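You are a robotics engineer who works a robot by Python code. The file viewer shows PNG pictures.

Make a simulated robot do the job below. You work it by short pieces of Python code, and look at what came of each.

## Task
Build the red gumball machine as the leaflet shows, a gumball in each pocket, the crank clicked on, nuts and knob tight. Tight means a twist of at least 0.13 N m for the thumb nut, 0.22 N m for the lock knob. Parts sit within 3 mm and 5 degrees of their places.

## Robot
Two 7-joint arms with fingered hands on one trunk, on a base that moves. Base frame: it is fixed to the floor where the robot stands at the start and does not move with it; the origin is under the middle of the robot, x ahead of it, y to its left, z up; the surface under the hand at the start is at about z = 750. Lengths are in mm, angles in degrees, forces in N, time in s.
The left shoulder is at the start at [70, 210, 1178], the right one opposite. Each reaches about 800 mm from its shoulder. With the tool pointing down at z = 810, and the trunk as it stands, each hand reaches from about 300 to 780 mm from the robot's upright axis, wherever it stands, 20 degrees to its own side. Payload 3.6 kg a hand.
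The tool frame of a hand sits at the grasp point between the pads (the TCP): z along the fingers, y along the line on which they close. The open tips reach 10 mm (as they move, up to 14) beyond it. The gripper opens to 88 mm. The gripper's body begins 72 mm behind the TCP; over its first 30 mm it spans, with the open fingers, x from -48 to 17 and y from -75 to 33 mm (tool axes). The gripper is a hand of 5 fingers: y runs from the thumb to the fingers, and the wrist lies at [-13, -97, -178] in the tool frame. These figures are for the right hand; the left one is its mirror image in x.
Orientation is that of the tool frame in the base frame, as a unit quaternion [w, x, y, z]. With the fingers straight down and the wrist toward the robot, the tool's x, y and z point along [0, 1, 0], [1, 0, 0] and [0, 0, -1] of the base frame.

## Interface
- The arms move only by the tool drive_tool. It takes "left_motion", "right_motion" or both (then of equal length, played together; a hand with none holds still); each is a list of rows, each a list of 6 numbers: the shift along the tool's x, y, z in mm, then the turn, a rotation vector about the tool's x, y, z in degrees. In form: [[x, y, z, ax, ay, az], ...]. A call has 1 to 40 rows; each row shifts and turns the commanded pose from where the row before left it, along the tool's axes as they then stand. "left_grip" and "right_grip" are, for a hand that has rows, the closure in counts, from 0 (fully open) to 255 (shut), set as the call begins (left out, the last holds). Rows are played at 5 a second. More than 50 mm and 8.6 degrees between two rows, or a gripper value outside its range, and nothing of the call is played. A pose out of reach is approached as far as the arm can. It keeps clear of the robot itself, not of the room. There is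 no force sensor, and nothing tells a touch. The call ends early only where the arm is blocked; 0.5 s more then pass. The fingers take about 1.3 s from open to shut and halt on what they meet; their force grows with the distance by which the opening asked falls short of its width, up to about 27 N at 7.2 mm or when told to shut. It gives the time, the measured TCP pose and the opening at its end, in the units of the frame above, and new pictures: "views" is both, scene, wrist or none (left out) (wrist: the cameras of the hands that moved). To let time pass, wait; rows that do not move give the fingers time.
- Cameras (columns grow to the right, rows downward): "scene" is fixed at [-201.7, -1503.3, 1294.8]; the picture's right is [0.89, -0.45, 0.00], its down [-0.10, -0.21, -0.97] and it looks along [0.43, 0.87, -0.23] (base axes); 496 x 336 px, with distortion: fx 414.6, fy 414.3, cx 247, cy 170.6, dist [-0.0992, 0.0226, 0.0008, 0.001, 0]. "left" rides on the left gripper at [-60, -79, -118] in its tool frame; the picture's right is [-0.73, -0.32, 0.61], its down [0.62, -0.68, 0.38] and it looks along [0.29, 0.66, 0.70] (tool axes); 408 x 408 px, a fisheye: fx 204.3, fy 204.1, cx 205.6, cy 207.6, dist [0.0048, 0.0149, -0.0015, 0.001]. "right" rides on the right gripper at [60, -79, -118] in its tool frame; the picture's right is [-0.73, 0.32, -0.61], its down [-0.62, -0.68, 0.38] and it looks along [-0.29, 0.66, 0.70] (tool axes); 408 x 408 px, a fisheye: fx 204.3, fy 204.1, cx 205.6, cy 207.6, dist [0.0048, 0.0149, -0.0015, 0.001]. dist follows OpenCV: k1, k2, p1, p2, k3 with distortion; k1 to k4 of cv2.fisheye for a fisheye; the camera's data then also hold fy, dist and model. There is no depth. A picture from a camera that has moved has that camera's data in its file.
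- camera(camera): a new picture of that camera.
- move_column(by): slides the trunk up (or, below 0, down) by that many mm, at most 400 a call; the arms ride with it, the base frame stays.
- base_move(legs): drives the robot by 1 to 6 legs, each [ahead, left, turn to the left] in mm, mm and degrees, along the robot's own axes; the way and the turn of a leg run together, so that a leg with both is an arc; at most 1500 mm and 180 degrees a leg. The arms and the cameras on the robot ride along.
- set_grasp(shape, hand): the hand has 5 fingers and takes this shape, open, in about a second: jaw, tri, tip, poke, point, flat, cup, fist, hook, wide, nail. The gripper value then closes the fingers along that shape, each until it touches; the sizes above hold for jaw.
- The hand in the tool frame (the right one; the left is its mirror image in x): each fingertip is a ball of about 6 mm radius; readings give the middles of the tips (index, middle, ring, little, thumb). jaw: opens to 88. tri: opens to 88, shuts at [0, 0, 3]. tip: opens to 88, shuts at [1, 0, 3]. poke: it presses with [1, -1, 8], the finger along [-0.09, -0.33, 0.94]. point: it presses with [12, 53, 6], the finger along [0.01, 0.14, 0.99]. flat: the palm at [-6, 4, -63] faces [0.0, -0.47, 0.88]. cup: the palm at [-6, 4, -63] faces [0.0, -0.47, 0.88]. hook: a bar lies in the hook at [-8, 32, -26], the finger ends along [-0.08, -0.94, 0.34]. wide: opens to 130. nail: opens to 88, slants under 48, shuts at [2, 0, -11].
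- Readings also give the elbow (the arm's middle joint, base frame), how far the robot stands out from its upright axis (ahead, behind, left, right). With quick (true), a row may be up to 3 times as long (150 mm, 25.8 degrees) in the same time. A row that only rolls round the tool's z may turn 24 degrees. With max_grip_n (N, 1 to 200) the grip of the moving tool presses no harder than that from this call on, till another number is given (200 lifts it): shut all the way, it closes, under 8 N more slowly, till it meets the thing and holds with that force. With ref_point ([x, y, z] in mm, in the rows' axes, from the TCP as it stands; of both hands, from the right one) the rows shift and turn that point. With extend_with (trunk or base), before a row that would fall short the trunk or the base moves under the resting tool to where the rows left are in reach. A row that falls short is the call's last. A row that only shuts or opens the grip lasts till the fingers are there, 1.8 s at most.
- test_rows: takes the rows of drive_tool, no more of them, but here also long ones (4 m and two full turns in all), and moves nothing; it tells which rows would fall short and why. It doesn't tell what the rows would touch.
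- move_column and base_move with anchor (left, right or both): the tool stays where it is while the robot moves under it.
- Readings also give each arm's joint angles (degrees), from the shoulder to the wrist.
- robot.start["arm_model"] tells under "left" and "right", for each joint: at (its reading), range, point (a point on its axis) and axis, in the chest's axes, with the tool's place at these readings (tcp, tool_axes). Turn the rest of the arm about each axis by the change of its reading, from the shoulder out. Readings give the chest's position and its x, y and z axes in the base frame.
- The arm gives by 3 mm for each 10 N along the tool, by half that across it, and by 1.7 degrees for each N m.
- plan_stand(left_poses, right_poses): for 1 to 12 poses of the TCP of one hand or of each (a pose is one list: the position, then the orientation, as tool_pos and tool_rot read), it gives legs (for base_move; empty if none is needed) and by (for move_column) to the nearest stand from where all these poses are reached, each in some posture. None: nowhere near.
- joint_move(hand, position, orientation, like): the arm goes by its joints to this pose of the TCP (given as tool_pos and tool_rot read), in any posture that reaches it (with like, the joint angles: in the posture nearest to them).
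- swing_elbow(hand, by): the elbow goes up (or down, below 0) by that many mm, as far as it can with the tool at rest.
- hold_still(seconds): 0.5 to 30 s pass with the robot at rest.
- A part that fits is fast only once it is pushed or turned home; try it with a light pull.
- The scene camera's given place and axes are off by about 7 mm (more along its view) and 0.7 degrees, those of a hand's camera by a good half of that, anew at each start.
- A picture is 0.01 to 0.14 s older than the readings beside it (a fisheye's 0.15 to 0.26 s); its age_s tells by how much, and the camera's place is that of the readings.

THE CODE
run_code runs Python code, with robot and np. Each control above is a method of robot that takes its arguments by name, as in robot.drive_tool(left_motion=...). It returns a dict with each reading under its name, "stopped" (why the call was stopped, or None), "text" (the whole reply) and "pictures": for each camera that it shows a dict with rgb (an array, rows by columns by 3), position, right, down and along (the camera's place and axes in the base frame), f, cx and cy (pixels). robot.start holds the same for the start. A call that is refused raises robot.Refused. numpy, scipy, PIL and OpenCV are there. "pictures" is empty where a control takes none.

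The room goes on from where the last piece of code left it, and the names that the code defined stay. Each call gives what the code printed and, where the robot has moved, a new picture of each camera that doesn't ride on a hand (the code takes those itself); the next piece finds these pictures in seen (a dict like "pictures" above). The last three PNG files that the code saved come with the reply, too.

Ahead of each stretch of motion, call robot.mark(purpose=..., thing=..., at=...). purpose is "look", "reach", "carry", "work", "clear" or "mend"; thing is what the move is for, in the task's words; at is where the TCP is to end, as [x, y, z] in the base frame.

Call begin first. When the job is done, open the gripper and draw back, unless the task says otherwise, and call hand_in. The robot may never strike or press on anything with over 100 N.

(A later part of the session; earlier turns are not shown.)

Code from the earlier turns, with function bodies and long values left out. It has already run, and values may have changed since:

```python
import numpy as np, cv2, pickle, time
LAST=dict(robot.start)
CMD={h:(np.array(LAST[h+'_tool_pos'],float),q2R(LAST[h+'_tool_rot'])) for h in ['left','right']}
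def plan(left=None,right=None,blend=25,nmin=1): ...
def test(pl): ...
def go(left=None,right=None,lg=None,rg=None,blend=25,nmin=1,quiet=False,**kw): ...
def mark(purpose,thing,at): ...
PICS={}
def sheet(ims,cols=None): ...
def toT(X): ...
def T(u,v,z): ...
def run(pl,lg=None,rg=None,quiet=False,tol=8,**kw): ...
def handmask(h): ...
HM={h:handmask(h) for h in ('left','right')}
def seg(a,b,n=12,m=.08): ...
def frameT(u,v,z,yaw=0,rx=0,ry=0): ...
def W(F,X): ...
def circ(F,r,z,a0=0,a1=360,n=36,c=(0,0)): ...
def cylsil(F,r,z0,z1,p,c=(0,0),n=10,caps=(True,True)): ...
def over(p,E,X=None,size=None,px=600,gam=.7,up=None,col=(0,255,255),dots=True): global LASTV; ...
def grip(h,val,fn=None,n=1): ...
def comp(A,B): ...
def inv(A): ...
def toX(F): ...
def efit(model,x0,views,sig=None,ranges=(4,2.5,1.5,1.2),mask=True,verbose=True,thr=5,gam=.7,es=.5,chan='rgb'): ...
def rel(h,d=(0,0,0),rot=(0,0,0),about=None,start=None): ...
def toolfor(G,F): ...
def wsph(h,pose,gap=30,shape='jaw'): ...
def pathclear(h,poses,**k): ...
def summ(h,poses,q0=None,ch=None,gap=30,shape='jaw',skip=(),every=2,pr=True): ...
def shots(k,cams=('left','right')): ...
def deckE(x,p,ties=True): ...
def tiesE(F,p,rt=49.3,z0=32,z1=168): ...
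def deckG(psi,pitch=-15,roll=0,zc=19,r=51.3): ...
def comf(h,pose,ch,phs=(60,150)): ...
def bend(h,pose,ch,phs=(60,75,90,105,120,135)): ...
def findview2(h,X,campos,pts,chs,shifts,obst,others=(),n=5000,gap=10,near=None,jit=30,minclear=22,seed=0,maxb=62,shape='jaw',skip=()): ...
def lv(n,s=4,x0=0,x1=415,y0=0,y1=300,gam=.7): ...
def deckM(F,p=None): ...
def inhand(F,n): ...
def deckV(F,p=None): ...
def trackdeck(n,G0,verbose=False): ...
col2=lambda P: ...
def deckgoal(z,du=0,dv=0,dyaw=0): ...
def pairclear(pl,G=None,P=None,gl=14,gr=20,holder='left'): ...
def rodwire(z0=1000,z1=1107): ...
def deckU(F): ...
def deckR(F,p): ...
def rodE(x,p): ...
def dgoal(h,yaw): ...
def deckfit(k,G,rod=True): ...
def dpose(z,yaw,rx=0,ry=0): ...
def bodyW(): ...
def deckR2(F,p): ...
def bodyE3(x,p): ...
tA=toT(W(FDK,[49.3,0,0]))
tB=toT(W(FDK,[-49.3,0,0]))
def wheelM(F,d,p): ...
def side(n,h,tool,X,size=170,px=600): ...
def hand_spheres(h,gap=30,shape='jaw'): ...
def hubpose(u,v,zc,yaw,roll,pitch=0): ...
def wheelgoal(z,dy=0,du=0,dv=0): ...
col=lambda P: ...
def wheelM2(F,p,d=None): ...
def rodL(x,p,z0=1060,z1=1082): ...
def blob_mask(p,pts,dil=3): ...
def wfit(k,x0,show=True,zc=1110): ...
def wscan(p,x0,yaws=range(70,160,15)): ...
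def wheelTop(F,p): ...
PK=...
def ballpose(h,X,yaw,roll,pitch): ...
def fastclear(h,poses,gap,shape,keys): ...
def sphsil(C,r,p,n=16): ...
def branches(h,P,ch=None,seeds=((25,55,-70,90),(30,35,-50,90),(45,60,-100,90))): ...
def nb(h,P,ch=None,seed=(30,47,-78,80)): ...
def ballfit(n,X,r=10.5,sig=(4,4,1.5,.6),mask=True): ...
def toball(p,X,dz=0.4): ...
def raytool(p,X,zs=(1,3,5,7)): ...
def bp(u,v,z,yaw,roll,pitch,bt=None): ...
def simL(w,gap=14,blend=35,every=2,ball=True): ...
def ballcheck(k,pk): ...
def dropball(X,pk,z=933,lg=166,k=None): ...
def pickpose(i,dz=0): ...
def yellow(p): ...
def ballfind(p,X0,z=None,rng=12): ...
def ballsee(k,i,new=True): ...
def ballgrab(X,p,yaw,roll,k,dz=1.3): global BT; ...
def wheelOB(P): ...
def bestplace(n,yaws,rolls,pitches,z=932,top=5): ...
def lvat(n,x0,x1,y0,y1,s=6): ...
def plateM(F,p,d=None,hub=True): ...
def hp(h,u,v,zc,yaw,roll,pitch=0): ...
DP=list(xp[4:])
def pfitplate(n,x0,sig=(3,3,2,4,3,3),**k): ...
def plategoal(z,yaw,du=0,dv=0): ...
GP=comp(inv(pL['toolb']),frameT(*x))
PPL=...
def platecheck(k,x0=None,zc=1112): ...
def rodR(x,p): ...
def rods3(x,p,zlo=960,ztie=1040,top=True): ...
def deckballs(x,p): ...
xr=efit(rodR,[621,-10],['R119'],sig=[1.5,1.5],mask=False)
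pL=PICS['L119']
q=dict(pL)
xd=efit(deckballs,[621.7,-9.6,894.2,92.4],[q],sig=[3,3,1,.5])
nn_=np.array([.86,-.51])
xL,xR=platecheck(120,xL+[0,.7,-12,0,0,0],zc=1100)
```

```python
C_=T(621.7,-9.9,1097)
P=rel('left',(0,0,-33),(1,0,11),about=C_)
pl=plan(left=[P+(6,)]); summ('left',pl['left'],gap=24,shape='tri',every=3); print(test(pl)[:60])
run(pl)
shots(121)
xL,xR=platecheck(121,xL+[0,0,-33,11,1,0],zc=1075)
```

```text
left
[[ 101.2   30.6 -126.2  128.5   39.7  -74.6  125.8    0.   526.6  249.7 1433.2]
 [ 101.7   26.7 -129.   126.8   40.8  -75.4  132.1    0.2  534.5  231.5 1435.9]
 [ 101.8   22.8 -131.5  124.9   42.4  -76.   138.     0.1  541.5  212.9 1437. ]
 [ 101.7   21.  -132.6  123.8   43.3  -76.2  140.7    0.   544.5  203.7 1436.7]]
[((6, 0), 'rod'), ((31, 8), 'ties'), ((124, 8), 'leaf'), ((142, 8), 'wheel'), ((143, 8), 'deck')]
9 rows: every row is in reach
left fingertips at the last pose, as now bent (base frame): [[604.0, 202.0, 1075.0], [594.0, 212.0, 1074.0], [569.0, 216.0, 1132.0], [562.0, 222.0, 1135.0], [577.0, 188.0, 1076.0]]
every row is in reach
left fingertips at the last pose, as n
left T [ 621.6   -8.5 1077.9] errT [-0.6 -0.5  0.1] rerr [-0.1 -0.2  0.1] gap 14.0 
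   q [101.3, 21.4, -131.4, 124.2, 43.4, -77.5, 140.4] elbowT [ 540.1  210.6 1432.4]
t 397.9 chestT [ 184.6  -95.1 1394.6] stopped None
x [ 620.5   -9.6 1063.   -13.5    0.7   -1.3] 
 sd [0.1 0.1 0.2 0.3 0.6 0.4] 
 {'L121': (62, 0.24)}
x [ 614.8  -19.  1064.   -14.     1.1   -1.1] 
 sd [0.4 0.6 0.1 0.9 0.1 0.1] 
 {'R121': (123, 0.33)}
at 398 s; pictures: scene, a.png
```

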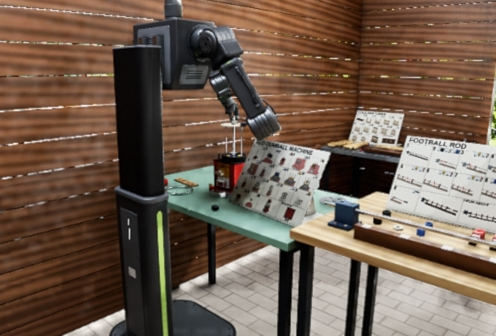

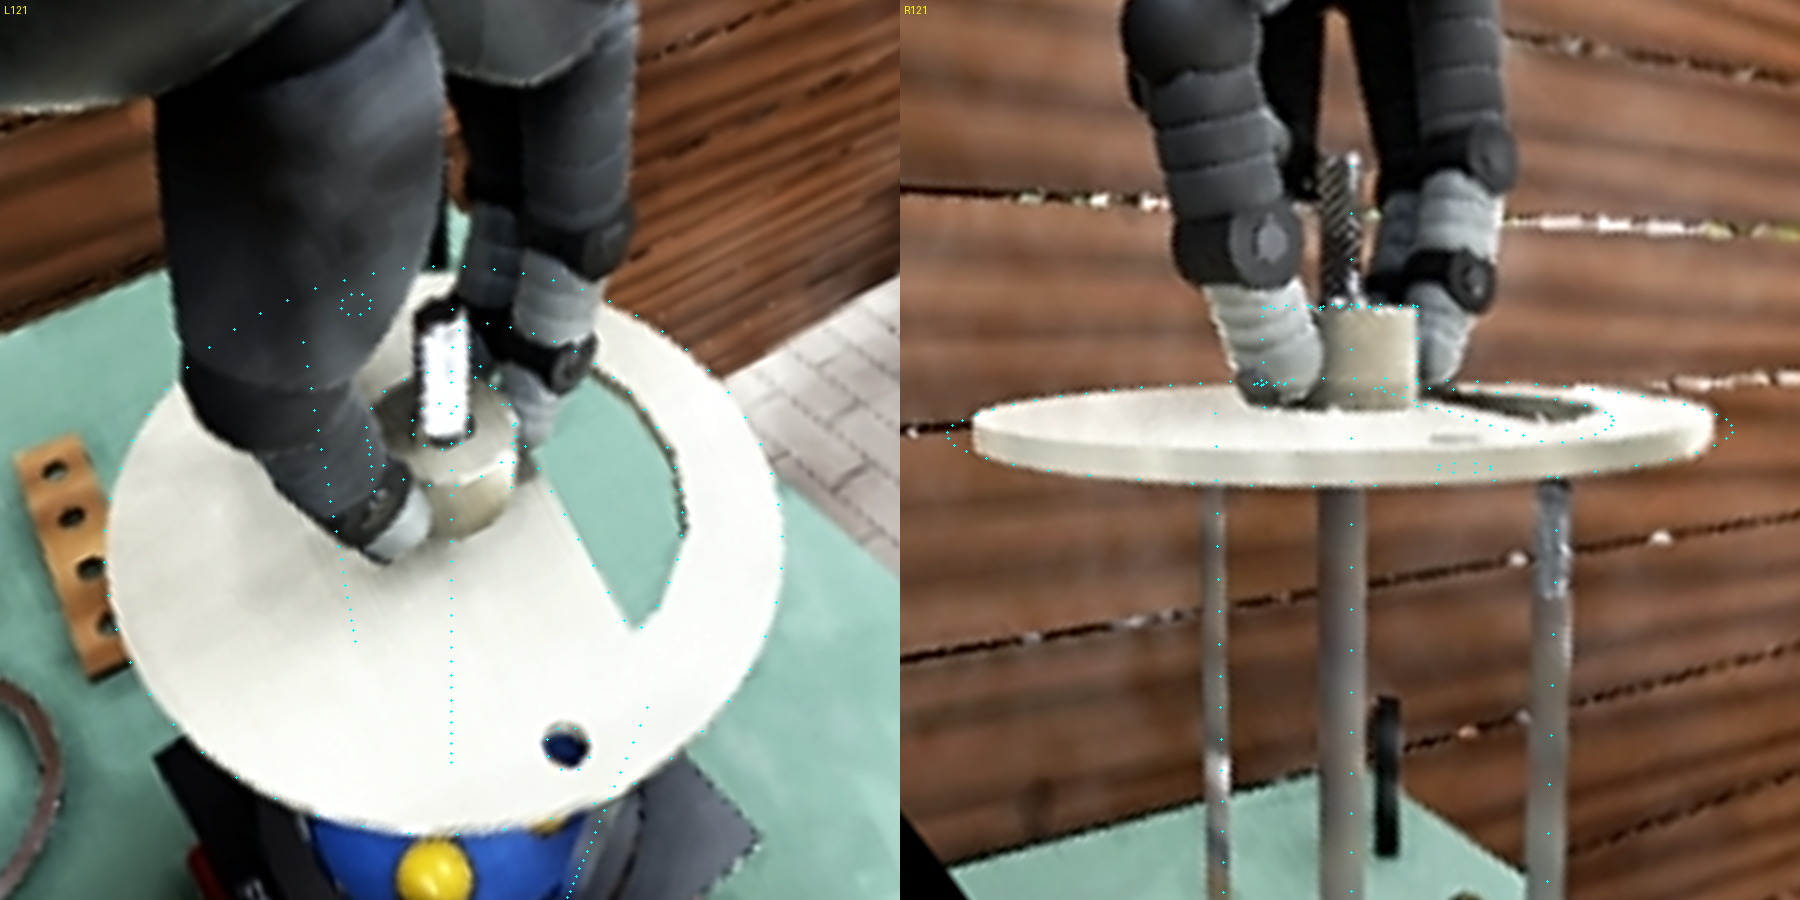

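```python
DP[1]=3.8; DP[5]=20.
pL=PICS['L121']; off=pL['cmd'][0]-pL['toolb'][0]
zc=1063+13.8
def sw(y,r,dz): P=hp('left',621.2,-9.8,zc+dz,y,r); return (P[0]+off,P[1])
w=[sw(18,-5,4)+(3,),sw(-10,-10,6)+(30,),sw(-40,-16,6)+(30,),sw(-70,-21,6)+(30,),sw(-97,-23,4)+(30,),sw(-97,-23,0)+(2,)]
pl=simL(w,gap=42,ball=False,blend=0.5,every=2); print(test(pl)[:40])
S=np.array([wsph('left',q,42,'tri')[:,2]-wsph('left',q,42,'tri')[:,3] for q in pl['left']]); print(S.min(1).round(1))
```

```text
22 rows
left
[[ 101.5   22.1 -131.8  124.3   42.8  -76.1  139.4    0.1  542.5  209.5 1434. ]
 [ 102.5   23.8 -132.   125.4   41.4  -73.6  137.8    0.1  538.9  218.1 1438.2]
 [ 104.6   29.  -135.6  127.4   32.6  -62.2  129.5    0.   526.4  245.  1445. ]
 [ 105.1   35.5 -137.1  127.    25.9  -48.9  117.9    0.   509.9  275.9 1442.4]
 [ 106.1   39.6 -138.7  123.5   26.4  -32.2  103.8    0.   496.9  294.7 1443. ]
 [ 107.8   39.9 -141.5  117.8   37.   -14.7   83.6    0.2  494.   296.9 1448.8]
 [ 100.4   43.9 -131.4  110.2  106.3  -16.5    1.1    0.2  487.6  311.1 1418.7]
 [  88.5   45.5 -115.1  101.4  122.6  -34.6  -28.2    0.1  485.4  314.2 1376.5]
 [  84.2   41.3 -109.    92.6  129.5  -48.9  -44.6    0.   498.3  295.8 1360.4]
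 [  82.5   35.5 -106.7   83.9  132.4  -61.8  -57.     0.   514.6  269.4 1351.9]
 [  82.2   34.  -106.8   81.9  133.   -64.   -59.7    0.   518.2  262.5 1349.7]
 [  82.1   34.  -106.8   81.8  133.   -64.   -59.7    0.   518.2  262.3 1349.2]]
[((15, 0), 'rod'), ((16, 20), 'ties'), ((100, 21), 'leaf'), ((142, 21), 'deck'), ((143, 21), 'wheel')]
hands (47, 999)
22 rows: left hand would fall short: row 13 (row 13: joint 3 at its end (1 is at the shoulder); short by 0.0 mm and 5.0 degrees; another posture of the arm reaches the last pose; with extend_with the robot looks for a place from which the rows are in reach)
left fingertips at the last pose, as now bent (base frame): [[584.0, 185.0, 1080.0], [597.0, 189.0, 1074.0], [630.0, 212.0, 1122.0], [639.0, 215.0, 1122.0], [585.0, 215.0, 1079.0]]
left hand would fall short: row 13 (row 
[1070.2 1072.4 1074.4 1074.8 1075.1 1075.4 1075.9 1075.7 1075.4 1075.3 1075.2 1075.  1074.8 1074.7 1074.6 1074.3 1073.7 1073.1 1072.6 1071.2 1069.3 1068.4]
at 398 s; pictures: scene
```

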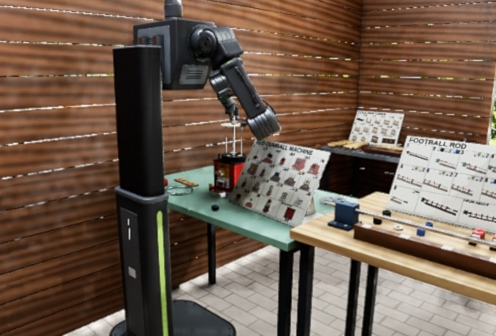

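```python
def sw(y,r,dz,pt=0): P=hp('left',621.2,-9.8,zc+dz,y,r,pt); return (P[0]+off,P[1])
for name,w in dict(
 a=[sw(18,-5,4)+(3,),sw(-10,-5,7,4)+(30,),sw(-40,-7,8,9)+(30,),sw(-70,-15,8,9)+(30,),sw(-97,-23,4)+(30,),sw(-97,-23,0)+(2,)],
 b=[sw(18,-5,4)+(3,),sw(-10,-10,7,6)+(30,),sw(-40,-16,9,12)+(30,),sw(-70,-21,9,10)+(30,),sw(-97,-23,4)+(30,),sw(-97,-23,0)+(2,)],
 c=[sw(18,-5,4)+(3,),sw(-10,0,6)+(30,),sw(-40,3,6,5)+(30,),sw(-70,-8,7,8)+(30,),sw(-97,-23,4)+(30,),sw(-97,-23,0)+(2,)]).items():
    pl=plan(left=w,blend=.5); print(name,test(pl)[:30]); print(pathclear('left',pl['left'],gap=42,shape='tri')[:2],min((wsph('left',q,42,'tri')[:,2]-wsph('left',q,42,'tri')[:,3]).min() for q in pl['left'][2:-2]))
```

```text
22 rows: every row is in reach
left fingertips at the last pose, as now bent (base frame): [[585.0, 185.0, 1080.0], [597.0, 189.0, 1074.0], [630.0, 212.0, 1122.0], [640.0, 215.0, 1122.0], [585.0, 215.0, 1079.0]]
a every row is in reach
left fin
[((14, 10), 'rod'), ((16, 20), 'ties')] 1071.2264137889447
22 rows: every row is in reach
left fingertips at the last pose, as now bent (base frame): [[584.0, 185.0, 1079.0], [597.0, 189.0, 1074.0], [630.0, 212.0, 1122.0], [640.0, 215.0, 1122.0], [585.0, 215.0, 1078.0]]
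b every row is in reach
left fin
[((14, 8), 'rod'), ((16, 20), 'ties')] 1071.2255756355014
22 rows: every row is in reach
left fingertips at the last pose, as now bent (base frame): [[584.0, 185.0, 1079.0], [597.0, 189.0, 1074.0], [630.0, 212.0, 1122.0], [640.0, 215.0, 1122.0], [585.0, 215.0, 1078.0]]
c every row is in reach
left fin
[((14, 5), 'rod'), ((16, 20), 'ties')] 1071.2953449943918
at 398 s; pictures: scene
```

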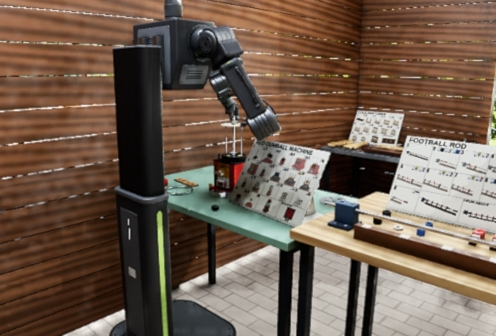

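```python
mark('reach','white plate',sw(-97,-23,0)[0])
grip('left',126,n=2)
w=[sw(18,-5,4)+(3,),sw(-10,-5,7,4)+(30,),sw(-40,-7,8,9)+(30,),sw(-70,-15,8,9)+(30,),sw(-97,-23,3)+(30,)]
go(left=w,blend=.5)
shots(122)
xL,xR=platecheck(122,[621,-9.6,1062.5,-13.5,0,0],zc=1075)
pL=PICS['L122']; Fp=frameT(*xL)
print([ (toT(W(pL['toolb'],t))-xL[:3]).round(1) for t in np.array(LAST['left_fingertips'])[[0,1,4]]])
```

```text
left gap 44.9 [[-7.6, 28.1, 3.2], [6.5, 28.5, 3.2], [21.4, -6.6, -47.2], [31.2, -6.1, -52.4], [0.3, -29.0, 2.9]] T [ 621.6   -8.6 1077.9] t 400.4 None
left T [ 623.5  -10.9 1082.8] errT [ 0.4 -1.2  0.4] rerr [-0.4  0.2 -0. ] gap 44.9 
   q [81.3, 34.8, -104.2, 83.2, 131.1, -64.9, -57.7] elbowT [ 517.   268.3 1346.3]
t 405.6 chestT [ 185.8  -93.9 1391. ] stopped None
x [ 622.1   -9.9 1061.6  -13.5   -0.3   -1.8] 
 sd [0.1 0.1 0.4 5.  0.6 0.7] 
 {'L122': (36, 0.08)}
x [ 620.4  -10.6 1062.8  -13.6    0.3   -2.4] 
 sd [0.3 0.5 0.1 0.7 0.1 0.1] 
 {'R122': (135, 0.16)}
[array([-10.5, -26.6,  21.2]), array([  2.3, -28.5,  15.7]), array([ 3.7, 29.2, 18. ])]
at 406 s; pictures: scene, a.png
```

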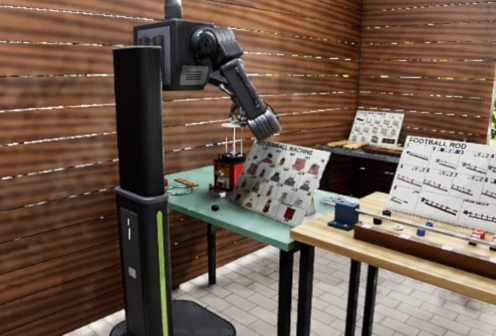

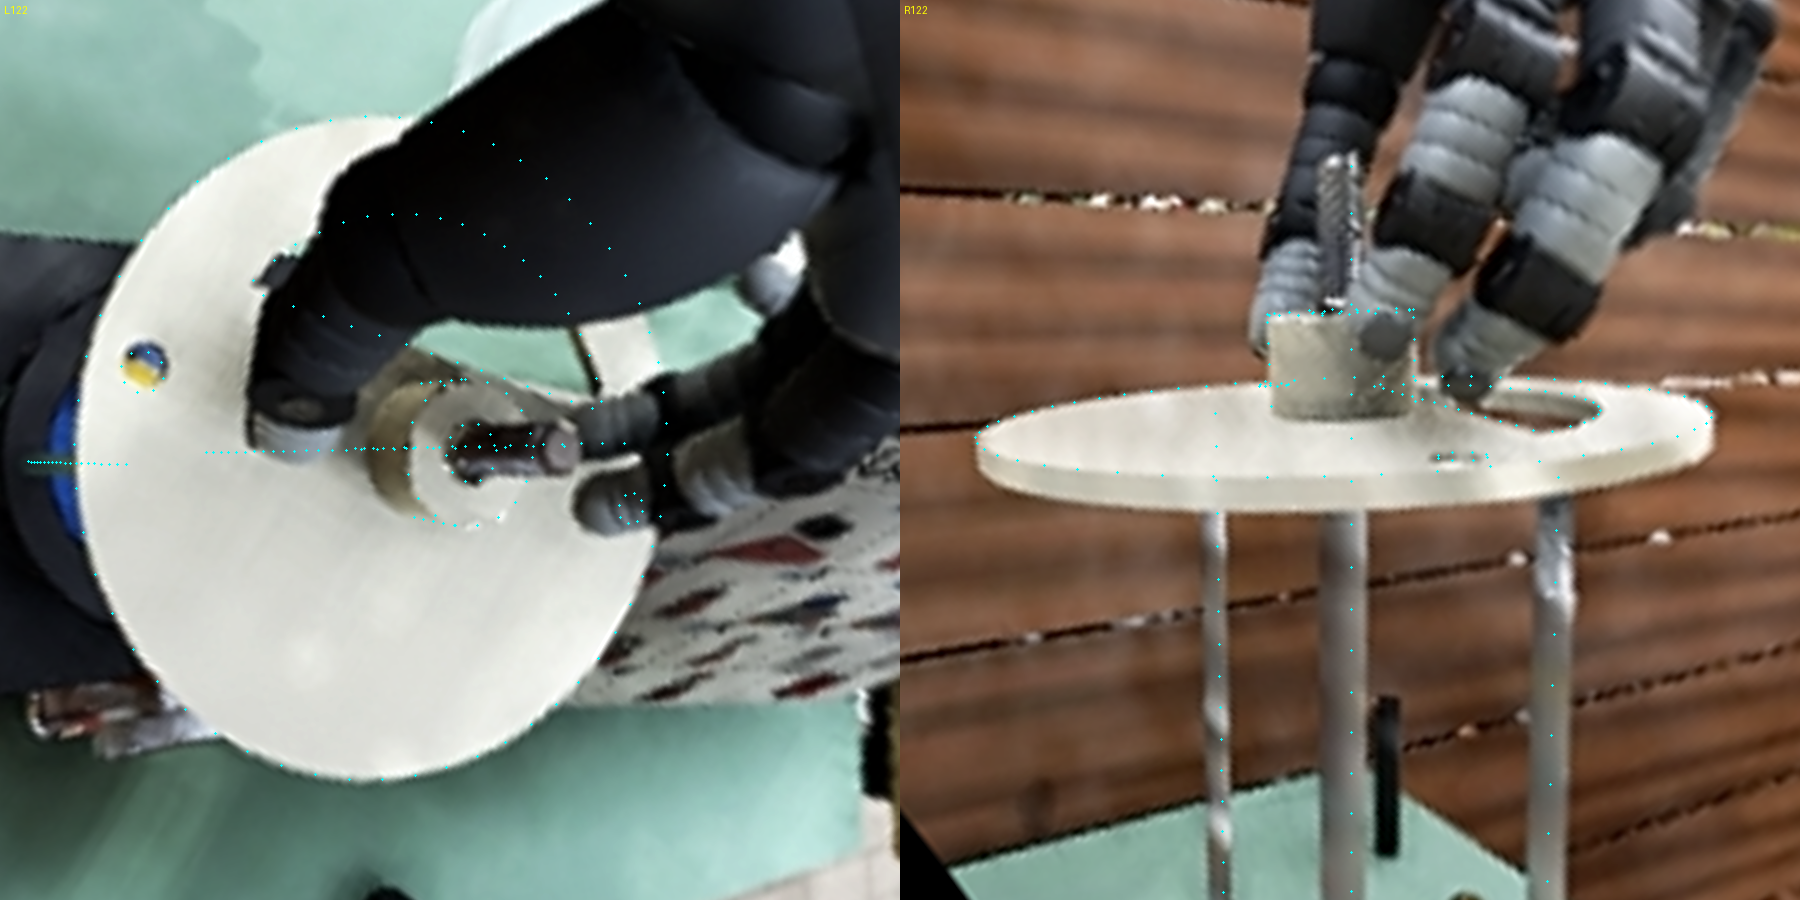

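```python
go(left=[rel('left',(0.2,0,-4.2))+(2,)])
grip('left',255,12,n=3)
shots(123)
pL=PICS['L123']
def platecheck(k,x0=None,zc=1112,size=150):
    pL=PICS['L%s'%k]; pR=PICS['R%s'%k]
    q=dict(pL); q['mask']=handmask(pL)
    xL=pfitplate([q],x0 if x0 is not None else toX(comp(pL['toolb'],GP)),sig=(3,3,2,5,4,4),ranges=(5,3,2,1.5))
    xR=pfitplate([pR],xL,sig=(2,2,3,1,3,3),ranges=(3,2,1.5),mask=False)
    ties=[seg(T(tA[0],tA[1],930),T(tA[0],tA[1],1062),20,0),seg(T(tB[0],tB[1],930),T(tB[0],tB[1],1062),20,0),seg(T(622.3,-9.7,930),T(622.3,-9.7,1106),25,0)]
    sheet([over(pL,plateM(frameT(*xL),pL)+ties,X=T(622,-9.6,zc),size=size,px=900,gam=1.1),over(pR,plateM(frameT(*xR),pR)+ties,X=T(622,-9.6,zc-5),size=size,px=900,gam=.9)]).save('a.png')
    return xL,xR
def handmask(p,dil=2):
    import cv2
    a=p['rgb'].astype(float).max(2); m=((a<110)&(HM[p['cam']]>0)).astype(np.uint8); m=cv2.morphologyEx(m,cv2.MORPH_OPEN,np.ones((7,7),np.uint8)); return cv2.dilate(m,np.ones((2*dil+1,)*2,np.uint8))
xL,xR=platecheck(123,xL,zc=1070)
print([ (toT(W(pL['toolb'],t))-xL[:3]).round(1) for t in np.array(LAST['left_fingertips'])[[0,1,4]]])
```

```text
left T [ 624.   -10.7 1079. ] errT [ 0.7 -1.1  0.8] rerr [-0.4 -0.   0.1] gap 45.1 
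   q [80.6, 34.5, -104.1, 82.4, 131.0, -64.8, -58.2] elbowT [ 514.5  265.8 1341. ]
t 407.3 chestT [ 185.3  -93.8 1391.1] stopped None
left gap 21.5 [[-6.6, 12.3, 3.7], [6.5, 15.3, 5.1], [21.4, -6.6, -47.2], [31.0, -7.1, -52.4], [-0.2, -20.5, 2.4]] T [ 622.9  -12.3 1080.6] t 409.4 None
x [ 621.8   -9.2 1061.4  -14.2   -0.4    0.3] 
 sd [0.1 0.1 0.3 0.3 0.3 0.4] 
 {'L123': (70, 0.15)}
x [ 620.    -9.9 1062.9  -14.1    0.2    0. ] 
 sd [0.3 0.5 0.1 0.7 0.1 0.1] 
 {'R123': (136, 0.23)}
[array([ -8.5, -14.3,  18.4]), array([  2.4, -16.9,  11.9]), array([ 1.9, 18.3, 17.3])]
at 410 s; pictures: scene, a.png
```

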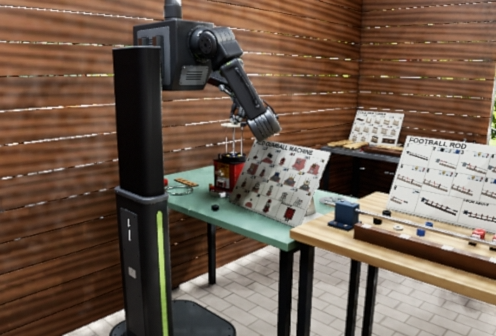

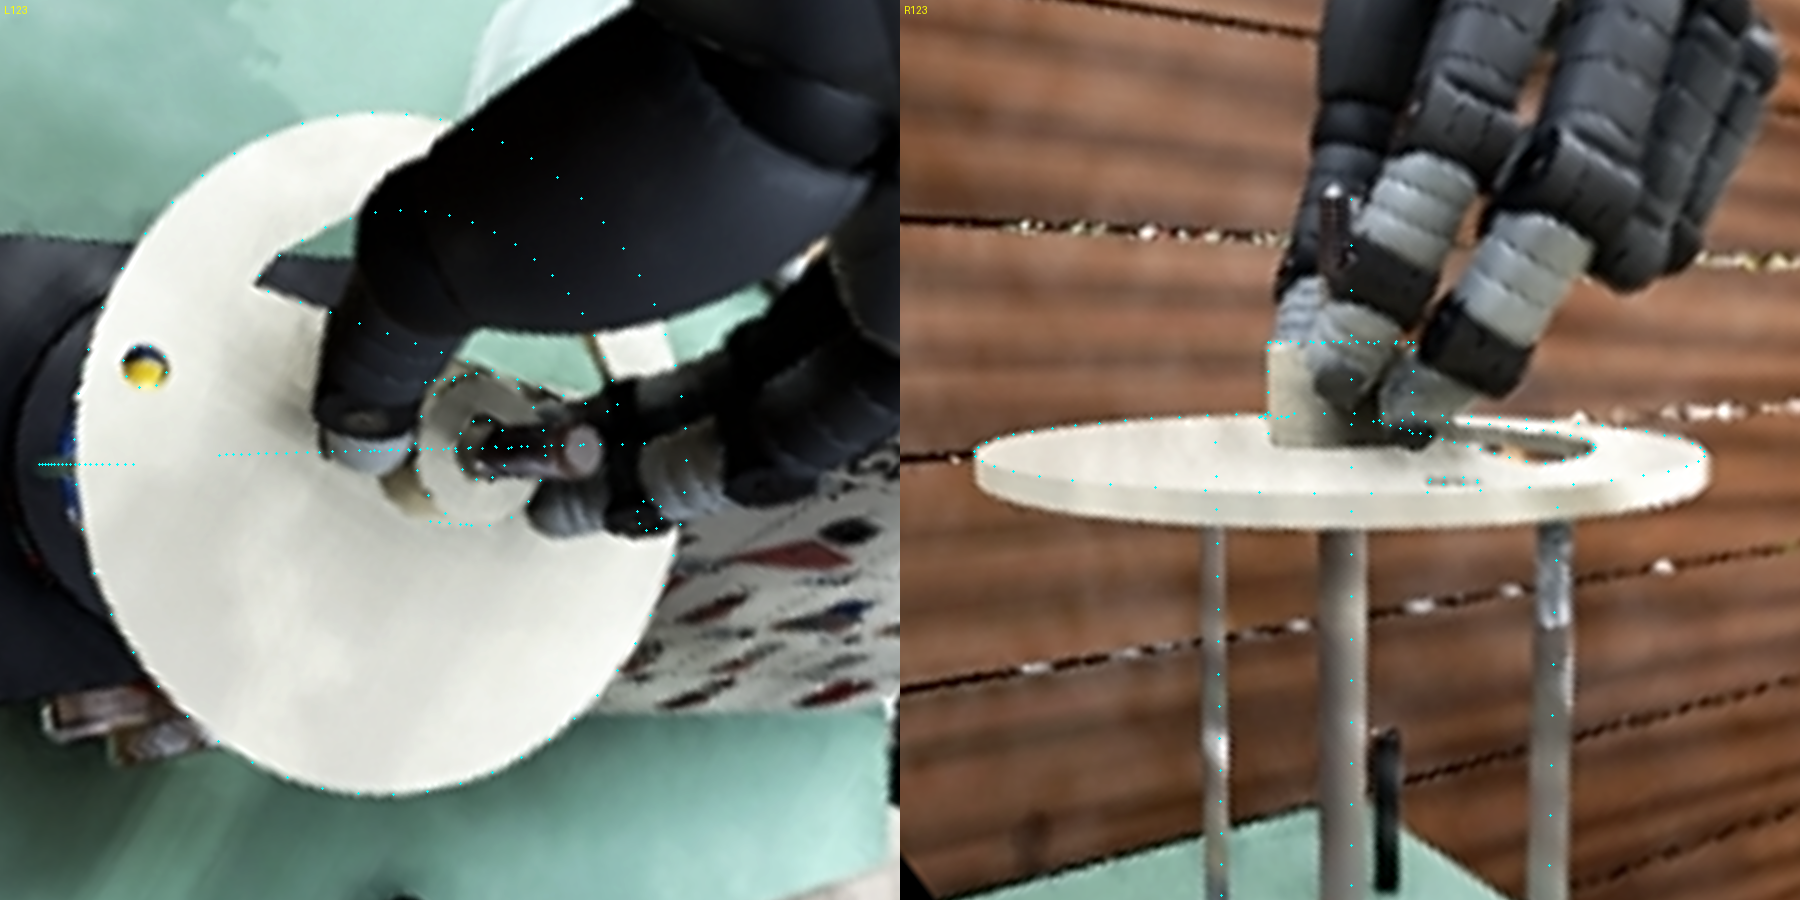

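```python
GP=comp(inv(pL['toolb']),frameT(*xL))
mark('carry','white plate',toolfor(GP,plategoal(926.3,2.4))[0])
P0=rel('left',(-1,-1.6,3.0)); Cc=T(621.8,-9.2,1062)+(CMD['left'][0]-pL['toolb'][0])+T(-1,-1.6,0)
P1=rel('left',(0,0,0),(0,0,16.5),about=Cc,start=P0)
go(left=[P0+(2,),P1+(3,)],blend=.3,nmin=6)
shots(124)
xL,xR=platecheck(124,zc=1066)
print([ (toT(W(PICS['L124']['toolb'],t))-xL[:3]).round(1) for t in np.array(LAST['left_fingertips'])[[0,1,4]]])
```

```text
left T [ 622.4  -11.8 1080.2] errT [-0.8 -0.8 -1. ] rerr [-0.  -0.1  0.1] gap 12.8 
   q [81.4, 40.6, -106.0, 91.0, 128.2, -50.9, -44.3] elbowT [ 496.3  295.3 1350.9]
t 413.2 chestT [ 182.6  -95.2 1395.2] stopped None
x [ 622.6   -8.6 1061.6   -2.9   -0.4    0.5] 
 sd [0.1 0.1 0.2 0.2 0.3 0.4] 
 {'L124': (75, 0.15)}
x [ 620.   -10.1 1063.1   -3.     0.2    0.5] 
 sd [0.3 0.6 0.1 0.8 0.1 0.1] 
 {'R124': (134, 0.21)}
[array([ -6.4, -13.3,  19.3]), array([  7.1, -13.2,  11.8]), array([-2.6, 16.5, 16.6])]
at 414 s; pictures: scene, a.png
```

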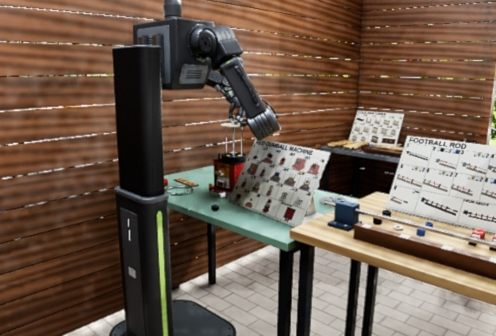

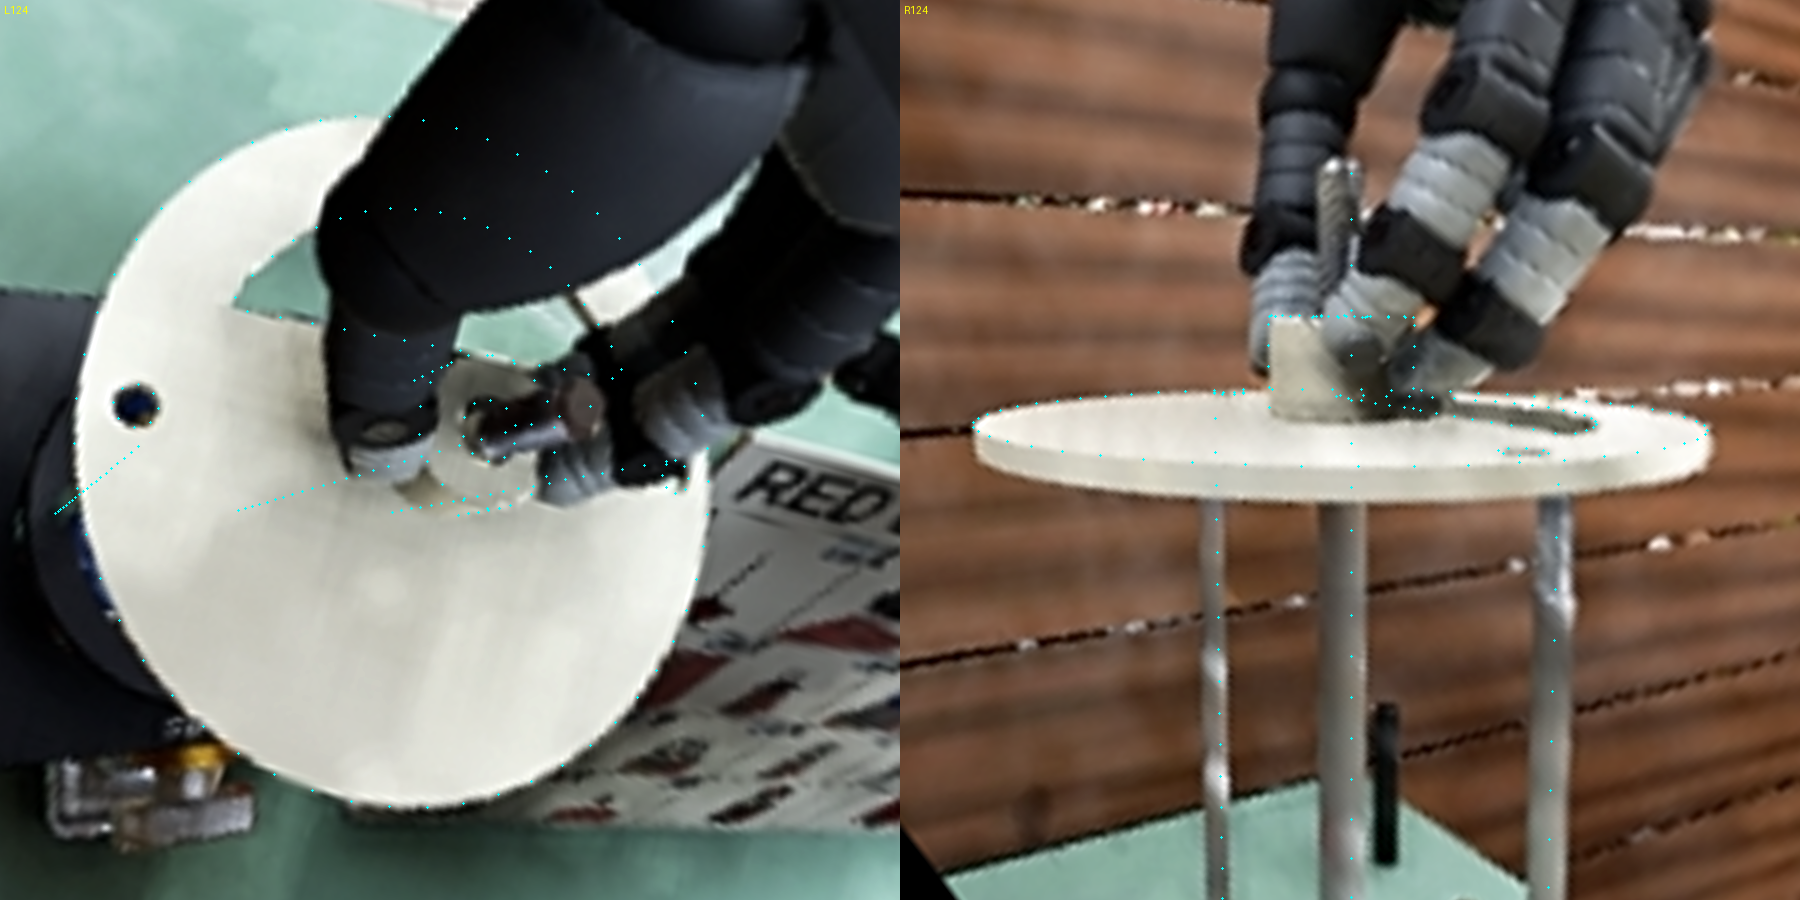

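```python
pL=PICS['L124']; Cc=T(622.3,-9.0,1062)+(CMD['left'][0]-pL['toolb'][0])
go(left=[rel('left',(0,0,0.3),(0,0,5.5),about=Cc)+(2,)],nmin=4)
shots(125)
xL,xR=platecheck(125,xL+[0,0,0,5.5,0,0],zc=1066)
pL=PICS['L125'];pR=PICS['R125']
sheet([over(pL,[circ(frameT(tA[0],tA[1],1062),2.5,0,n=10)],X=T(tA[0],tA[1],1064),size=30,px=600,gam=1),over(pR,[circ(frameT(tB[0],tB[1],1062),2.5,0,n=10)],X=T(tB[0],tB[1],1064),size=30,px=600,gam=1)]).save('b.png')
```

```text
left T [ 622.8  -12.6 1081.7] errT [-0.5 -1.7  0.2] rerr [-0.1  0.2 -0.1] gap 14.1 
   q [81.7, 42.5, -106.8, 93.9, 126.6, -46.5, -39.0] elbowT [ 494.4  301.3 1351.2]
t 415.0 chestT [ 183.2  -94.9 1395.1] stopped None
x [ 620.7   -9.2 1062.2    5.7   -0.1    2.3] 
 sd [0.1 0.1 0.2 0.2 0.3 0.3] 
 {'L125': (76, 0.15)}
x [ 619.6  -10.5 1062.6    5.8    0.1    2.2] 
 sd [0.4 0.6 0.1 0.9 0.1 0.1] 
 {'R125': (136, 0.21)}
at 416 s; pictures: scene, a.png, b.png
```

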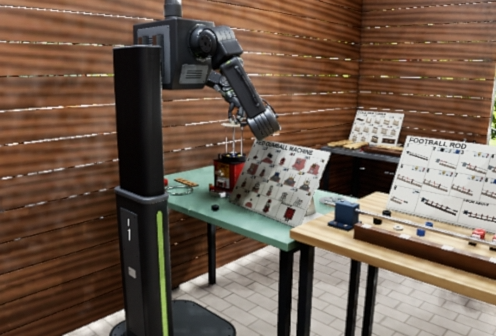

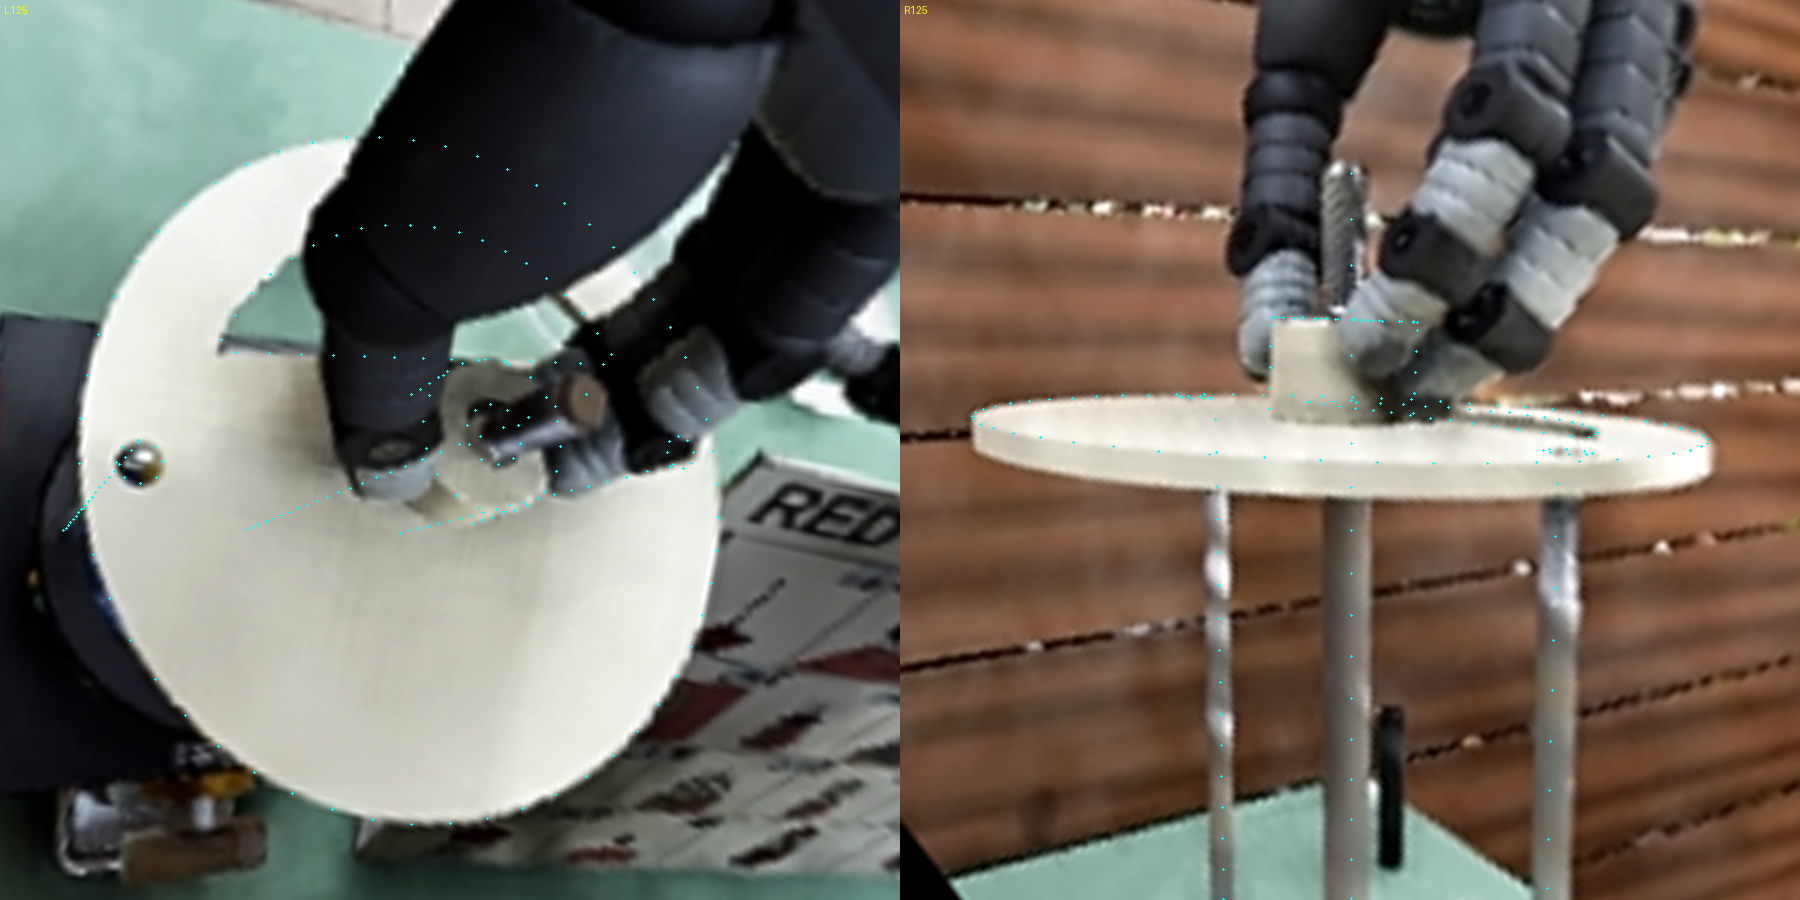

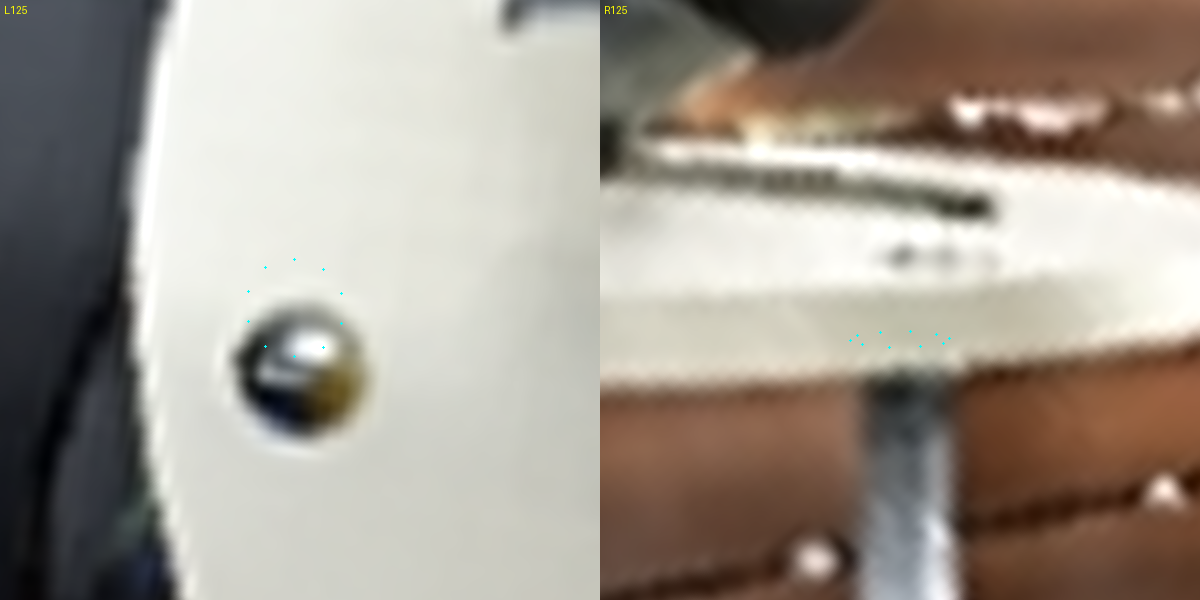

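```python
Cc=T(621.5,-9.3,1062)+(CMD['left'][0]-pL['toolb'][0])
go(left=[rel('left',(0.5,0.4,-2.5),(0,-1,-3),about=Cc)+(1,)],nmin=4)
shots(126)
xL,xR=platecheck(126,xL+[0,0,-1,-3,0,0],zc=1064)
pL=PICS['L126'];pR=PICS['R126']
sheet([over(pL,[circ(frameT(tA[0],tA[1],1062),2.5,0,n=10)],X=T(tA[0],tA[1],1064),size=30,px=600,gam=1),over(pR,[circ(frameT(tB[0],tB[1],1062),2.5,0,n=10)],X=T(tB[0],tB[1],1064),size=30,px=600,gam=1)]).save('b.png')
```

```text
left T [ 622.8  -12.5 1081.2] errT [-0.5 -2.   2.2] rerr [-0.1  0.1  0.3] gap 14.0 
   q [81.4, 41.9, -106.2, 93.2, 126.4, -48.0, -41.5] elbowT [ 494.5  301.7 1350.7]
t 416.9 chestT [ 183.5  -94.8 1394.9] stopped None
x [ 621.8   -9.4 1062.3    5.9   -0.3    2.2] 
 sd [0.1 0.1 0.2 0.2 0.3 0.3] 
 {'L126': (77, 0.15)}
x [ 619.9  -10.2 1062.6    5.9    0.1    2.2] 
 sd [0.4 0.7 0.1 0.8 0.1 0.1] 
 {'R126': (137, 0.22)}
at 417 s; pictures: scene, a.png, b.png
```

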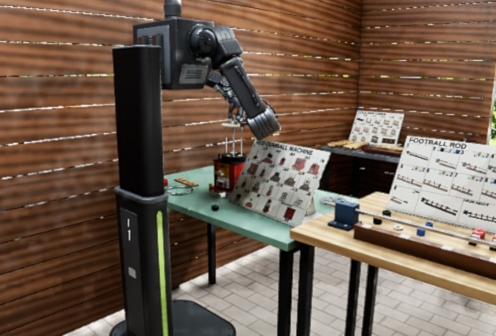

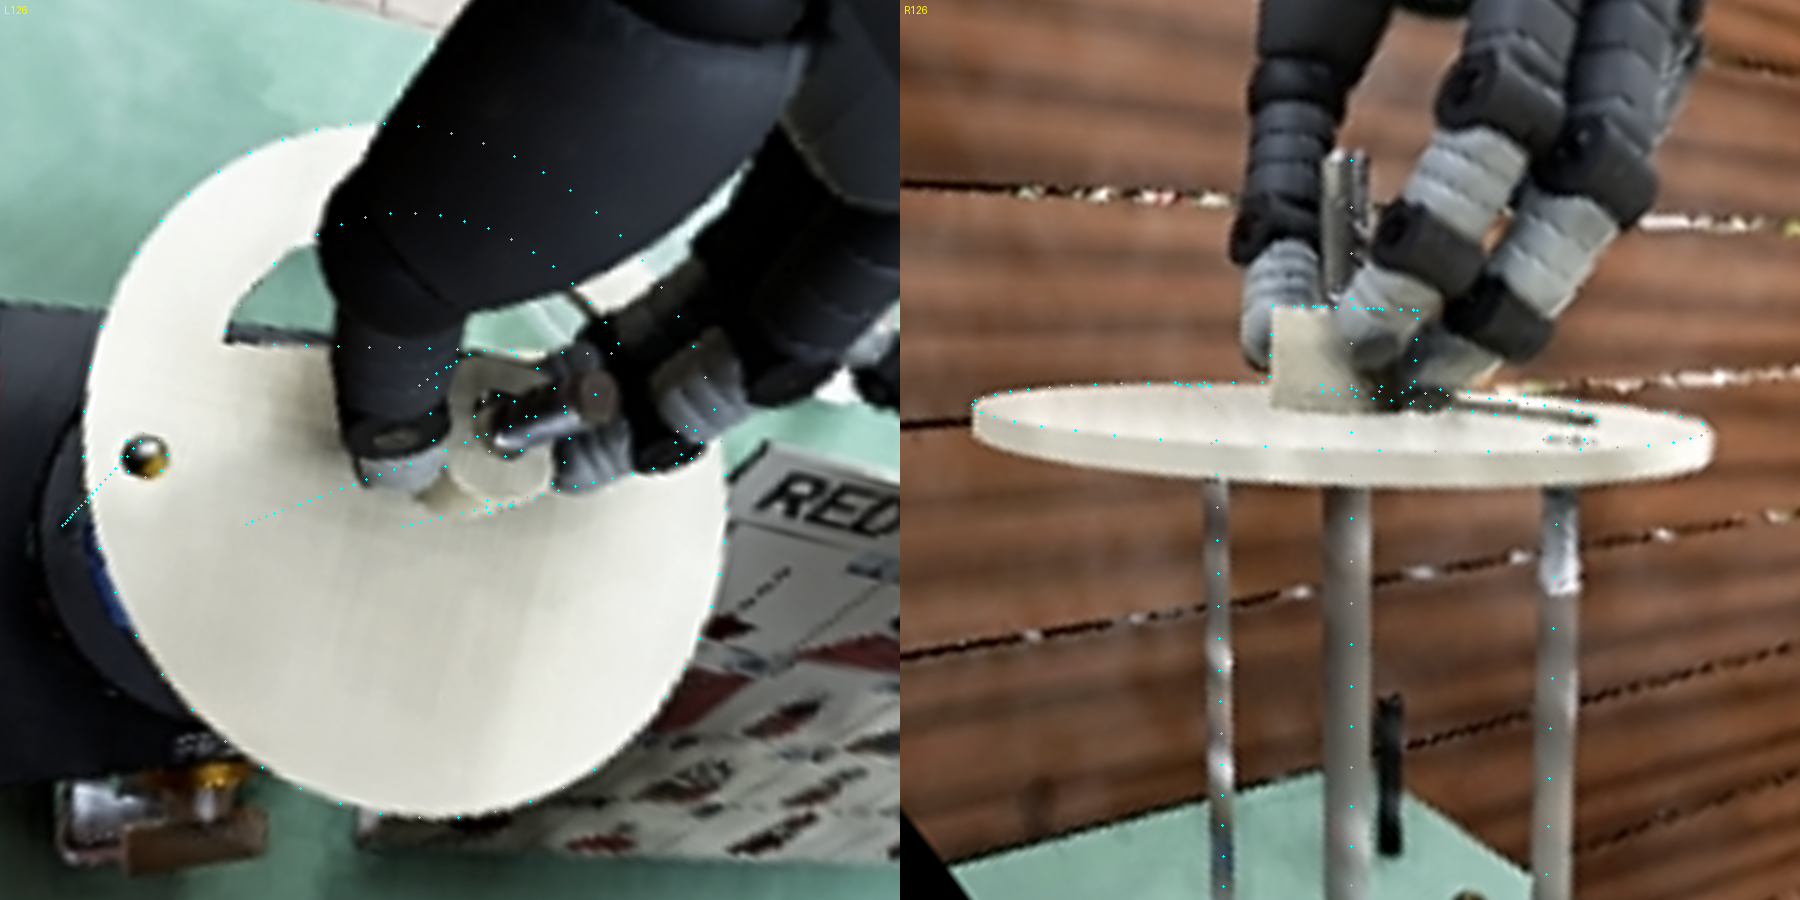

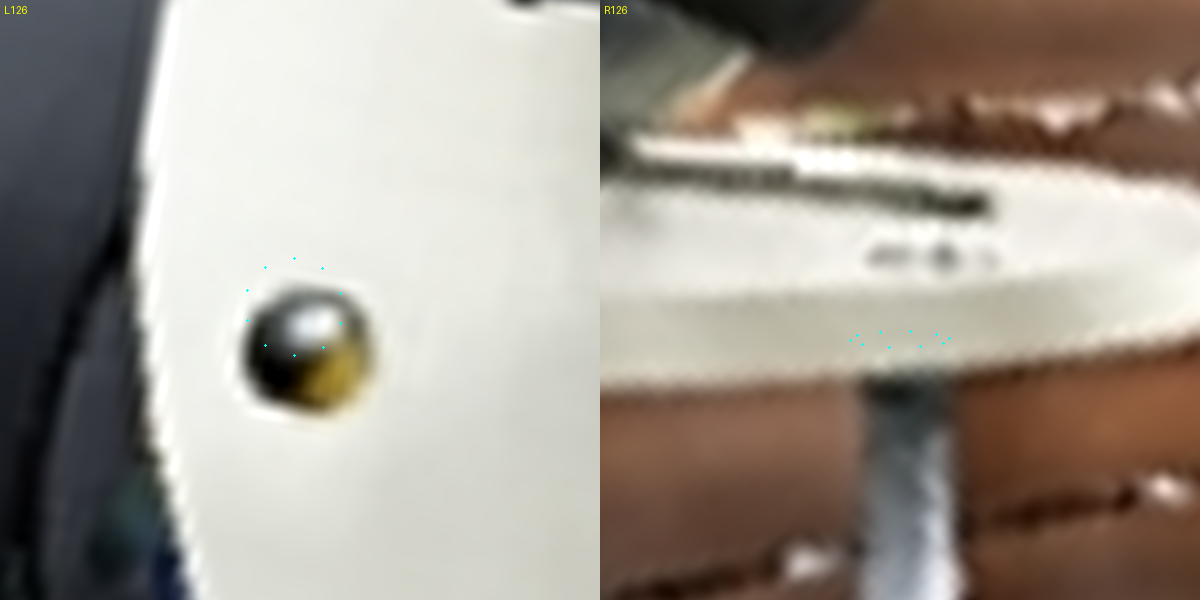

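```python
Cc=T(621.8,-9.4,1062)+(CMD['left'][0]-pL['toolb'][0])
go(left=[rel('left',(0,0,2.6),(0,0,-1.5),about=Cc)+(1,)],nmin=3)
shots(127)
def holes(k):
    pL=PICS['L%s'%k];pR=PICS['R%s'%k]
    sheet([over(pL,[circ(frameT(tA[0],tA[1],1062),2.5,0,n=10)],X=T(tA[0],tA[1],1064),size=30,px=600,gam=1),over(pR,[circ(frameT(tB[0],tB[1],1062),2.5,0,n=10)],X=T(tB[0],tB[1],1064),size=30,px=600,gam=1)]).save('b.png')
xL,xR=platecheck(127,xL+[0,0,0,-2,0,0],zc=1064); holes(127)
```

```text
left T [ 622.7  -12.5 1081.9] errT [-0.6 -1.9  0.3] rerr [-0.3  0.2  0.5] gap 12.9 
   q [81.2, 41.7, -105.7, 92.6, 126.8, -49.2, -42.6] elbowT [ 492.9  298.4 1348.9]
t 418.8 chestT [ 183.9  -94.7 1394.8] stopped None
x [ 622.3   -9.5 1062.4    1.     0.2    0.2] 
 sd [0.1 0.1 0.2 0.2 0.3 0.4] 
 {'L127': (75, 0.16)}
x [ 620.3  -10.7 1062.5    0.9    0.7    0.4] 
 sd [0.3 0.6 0.1 0.7 0.1 0.1] 
 {'R127': (136, 0.23)}
at 419 s; pictures: scene, a.png, b.png
```

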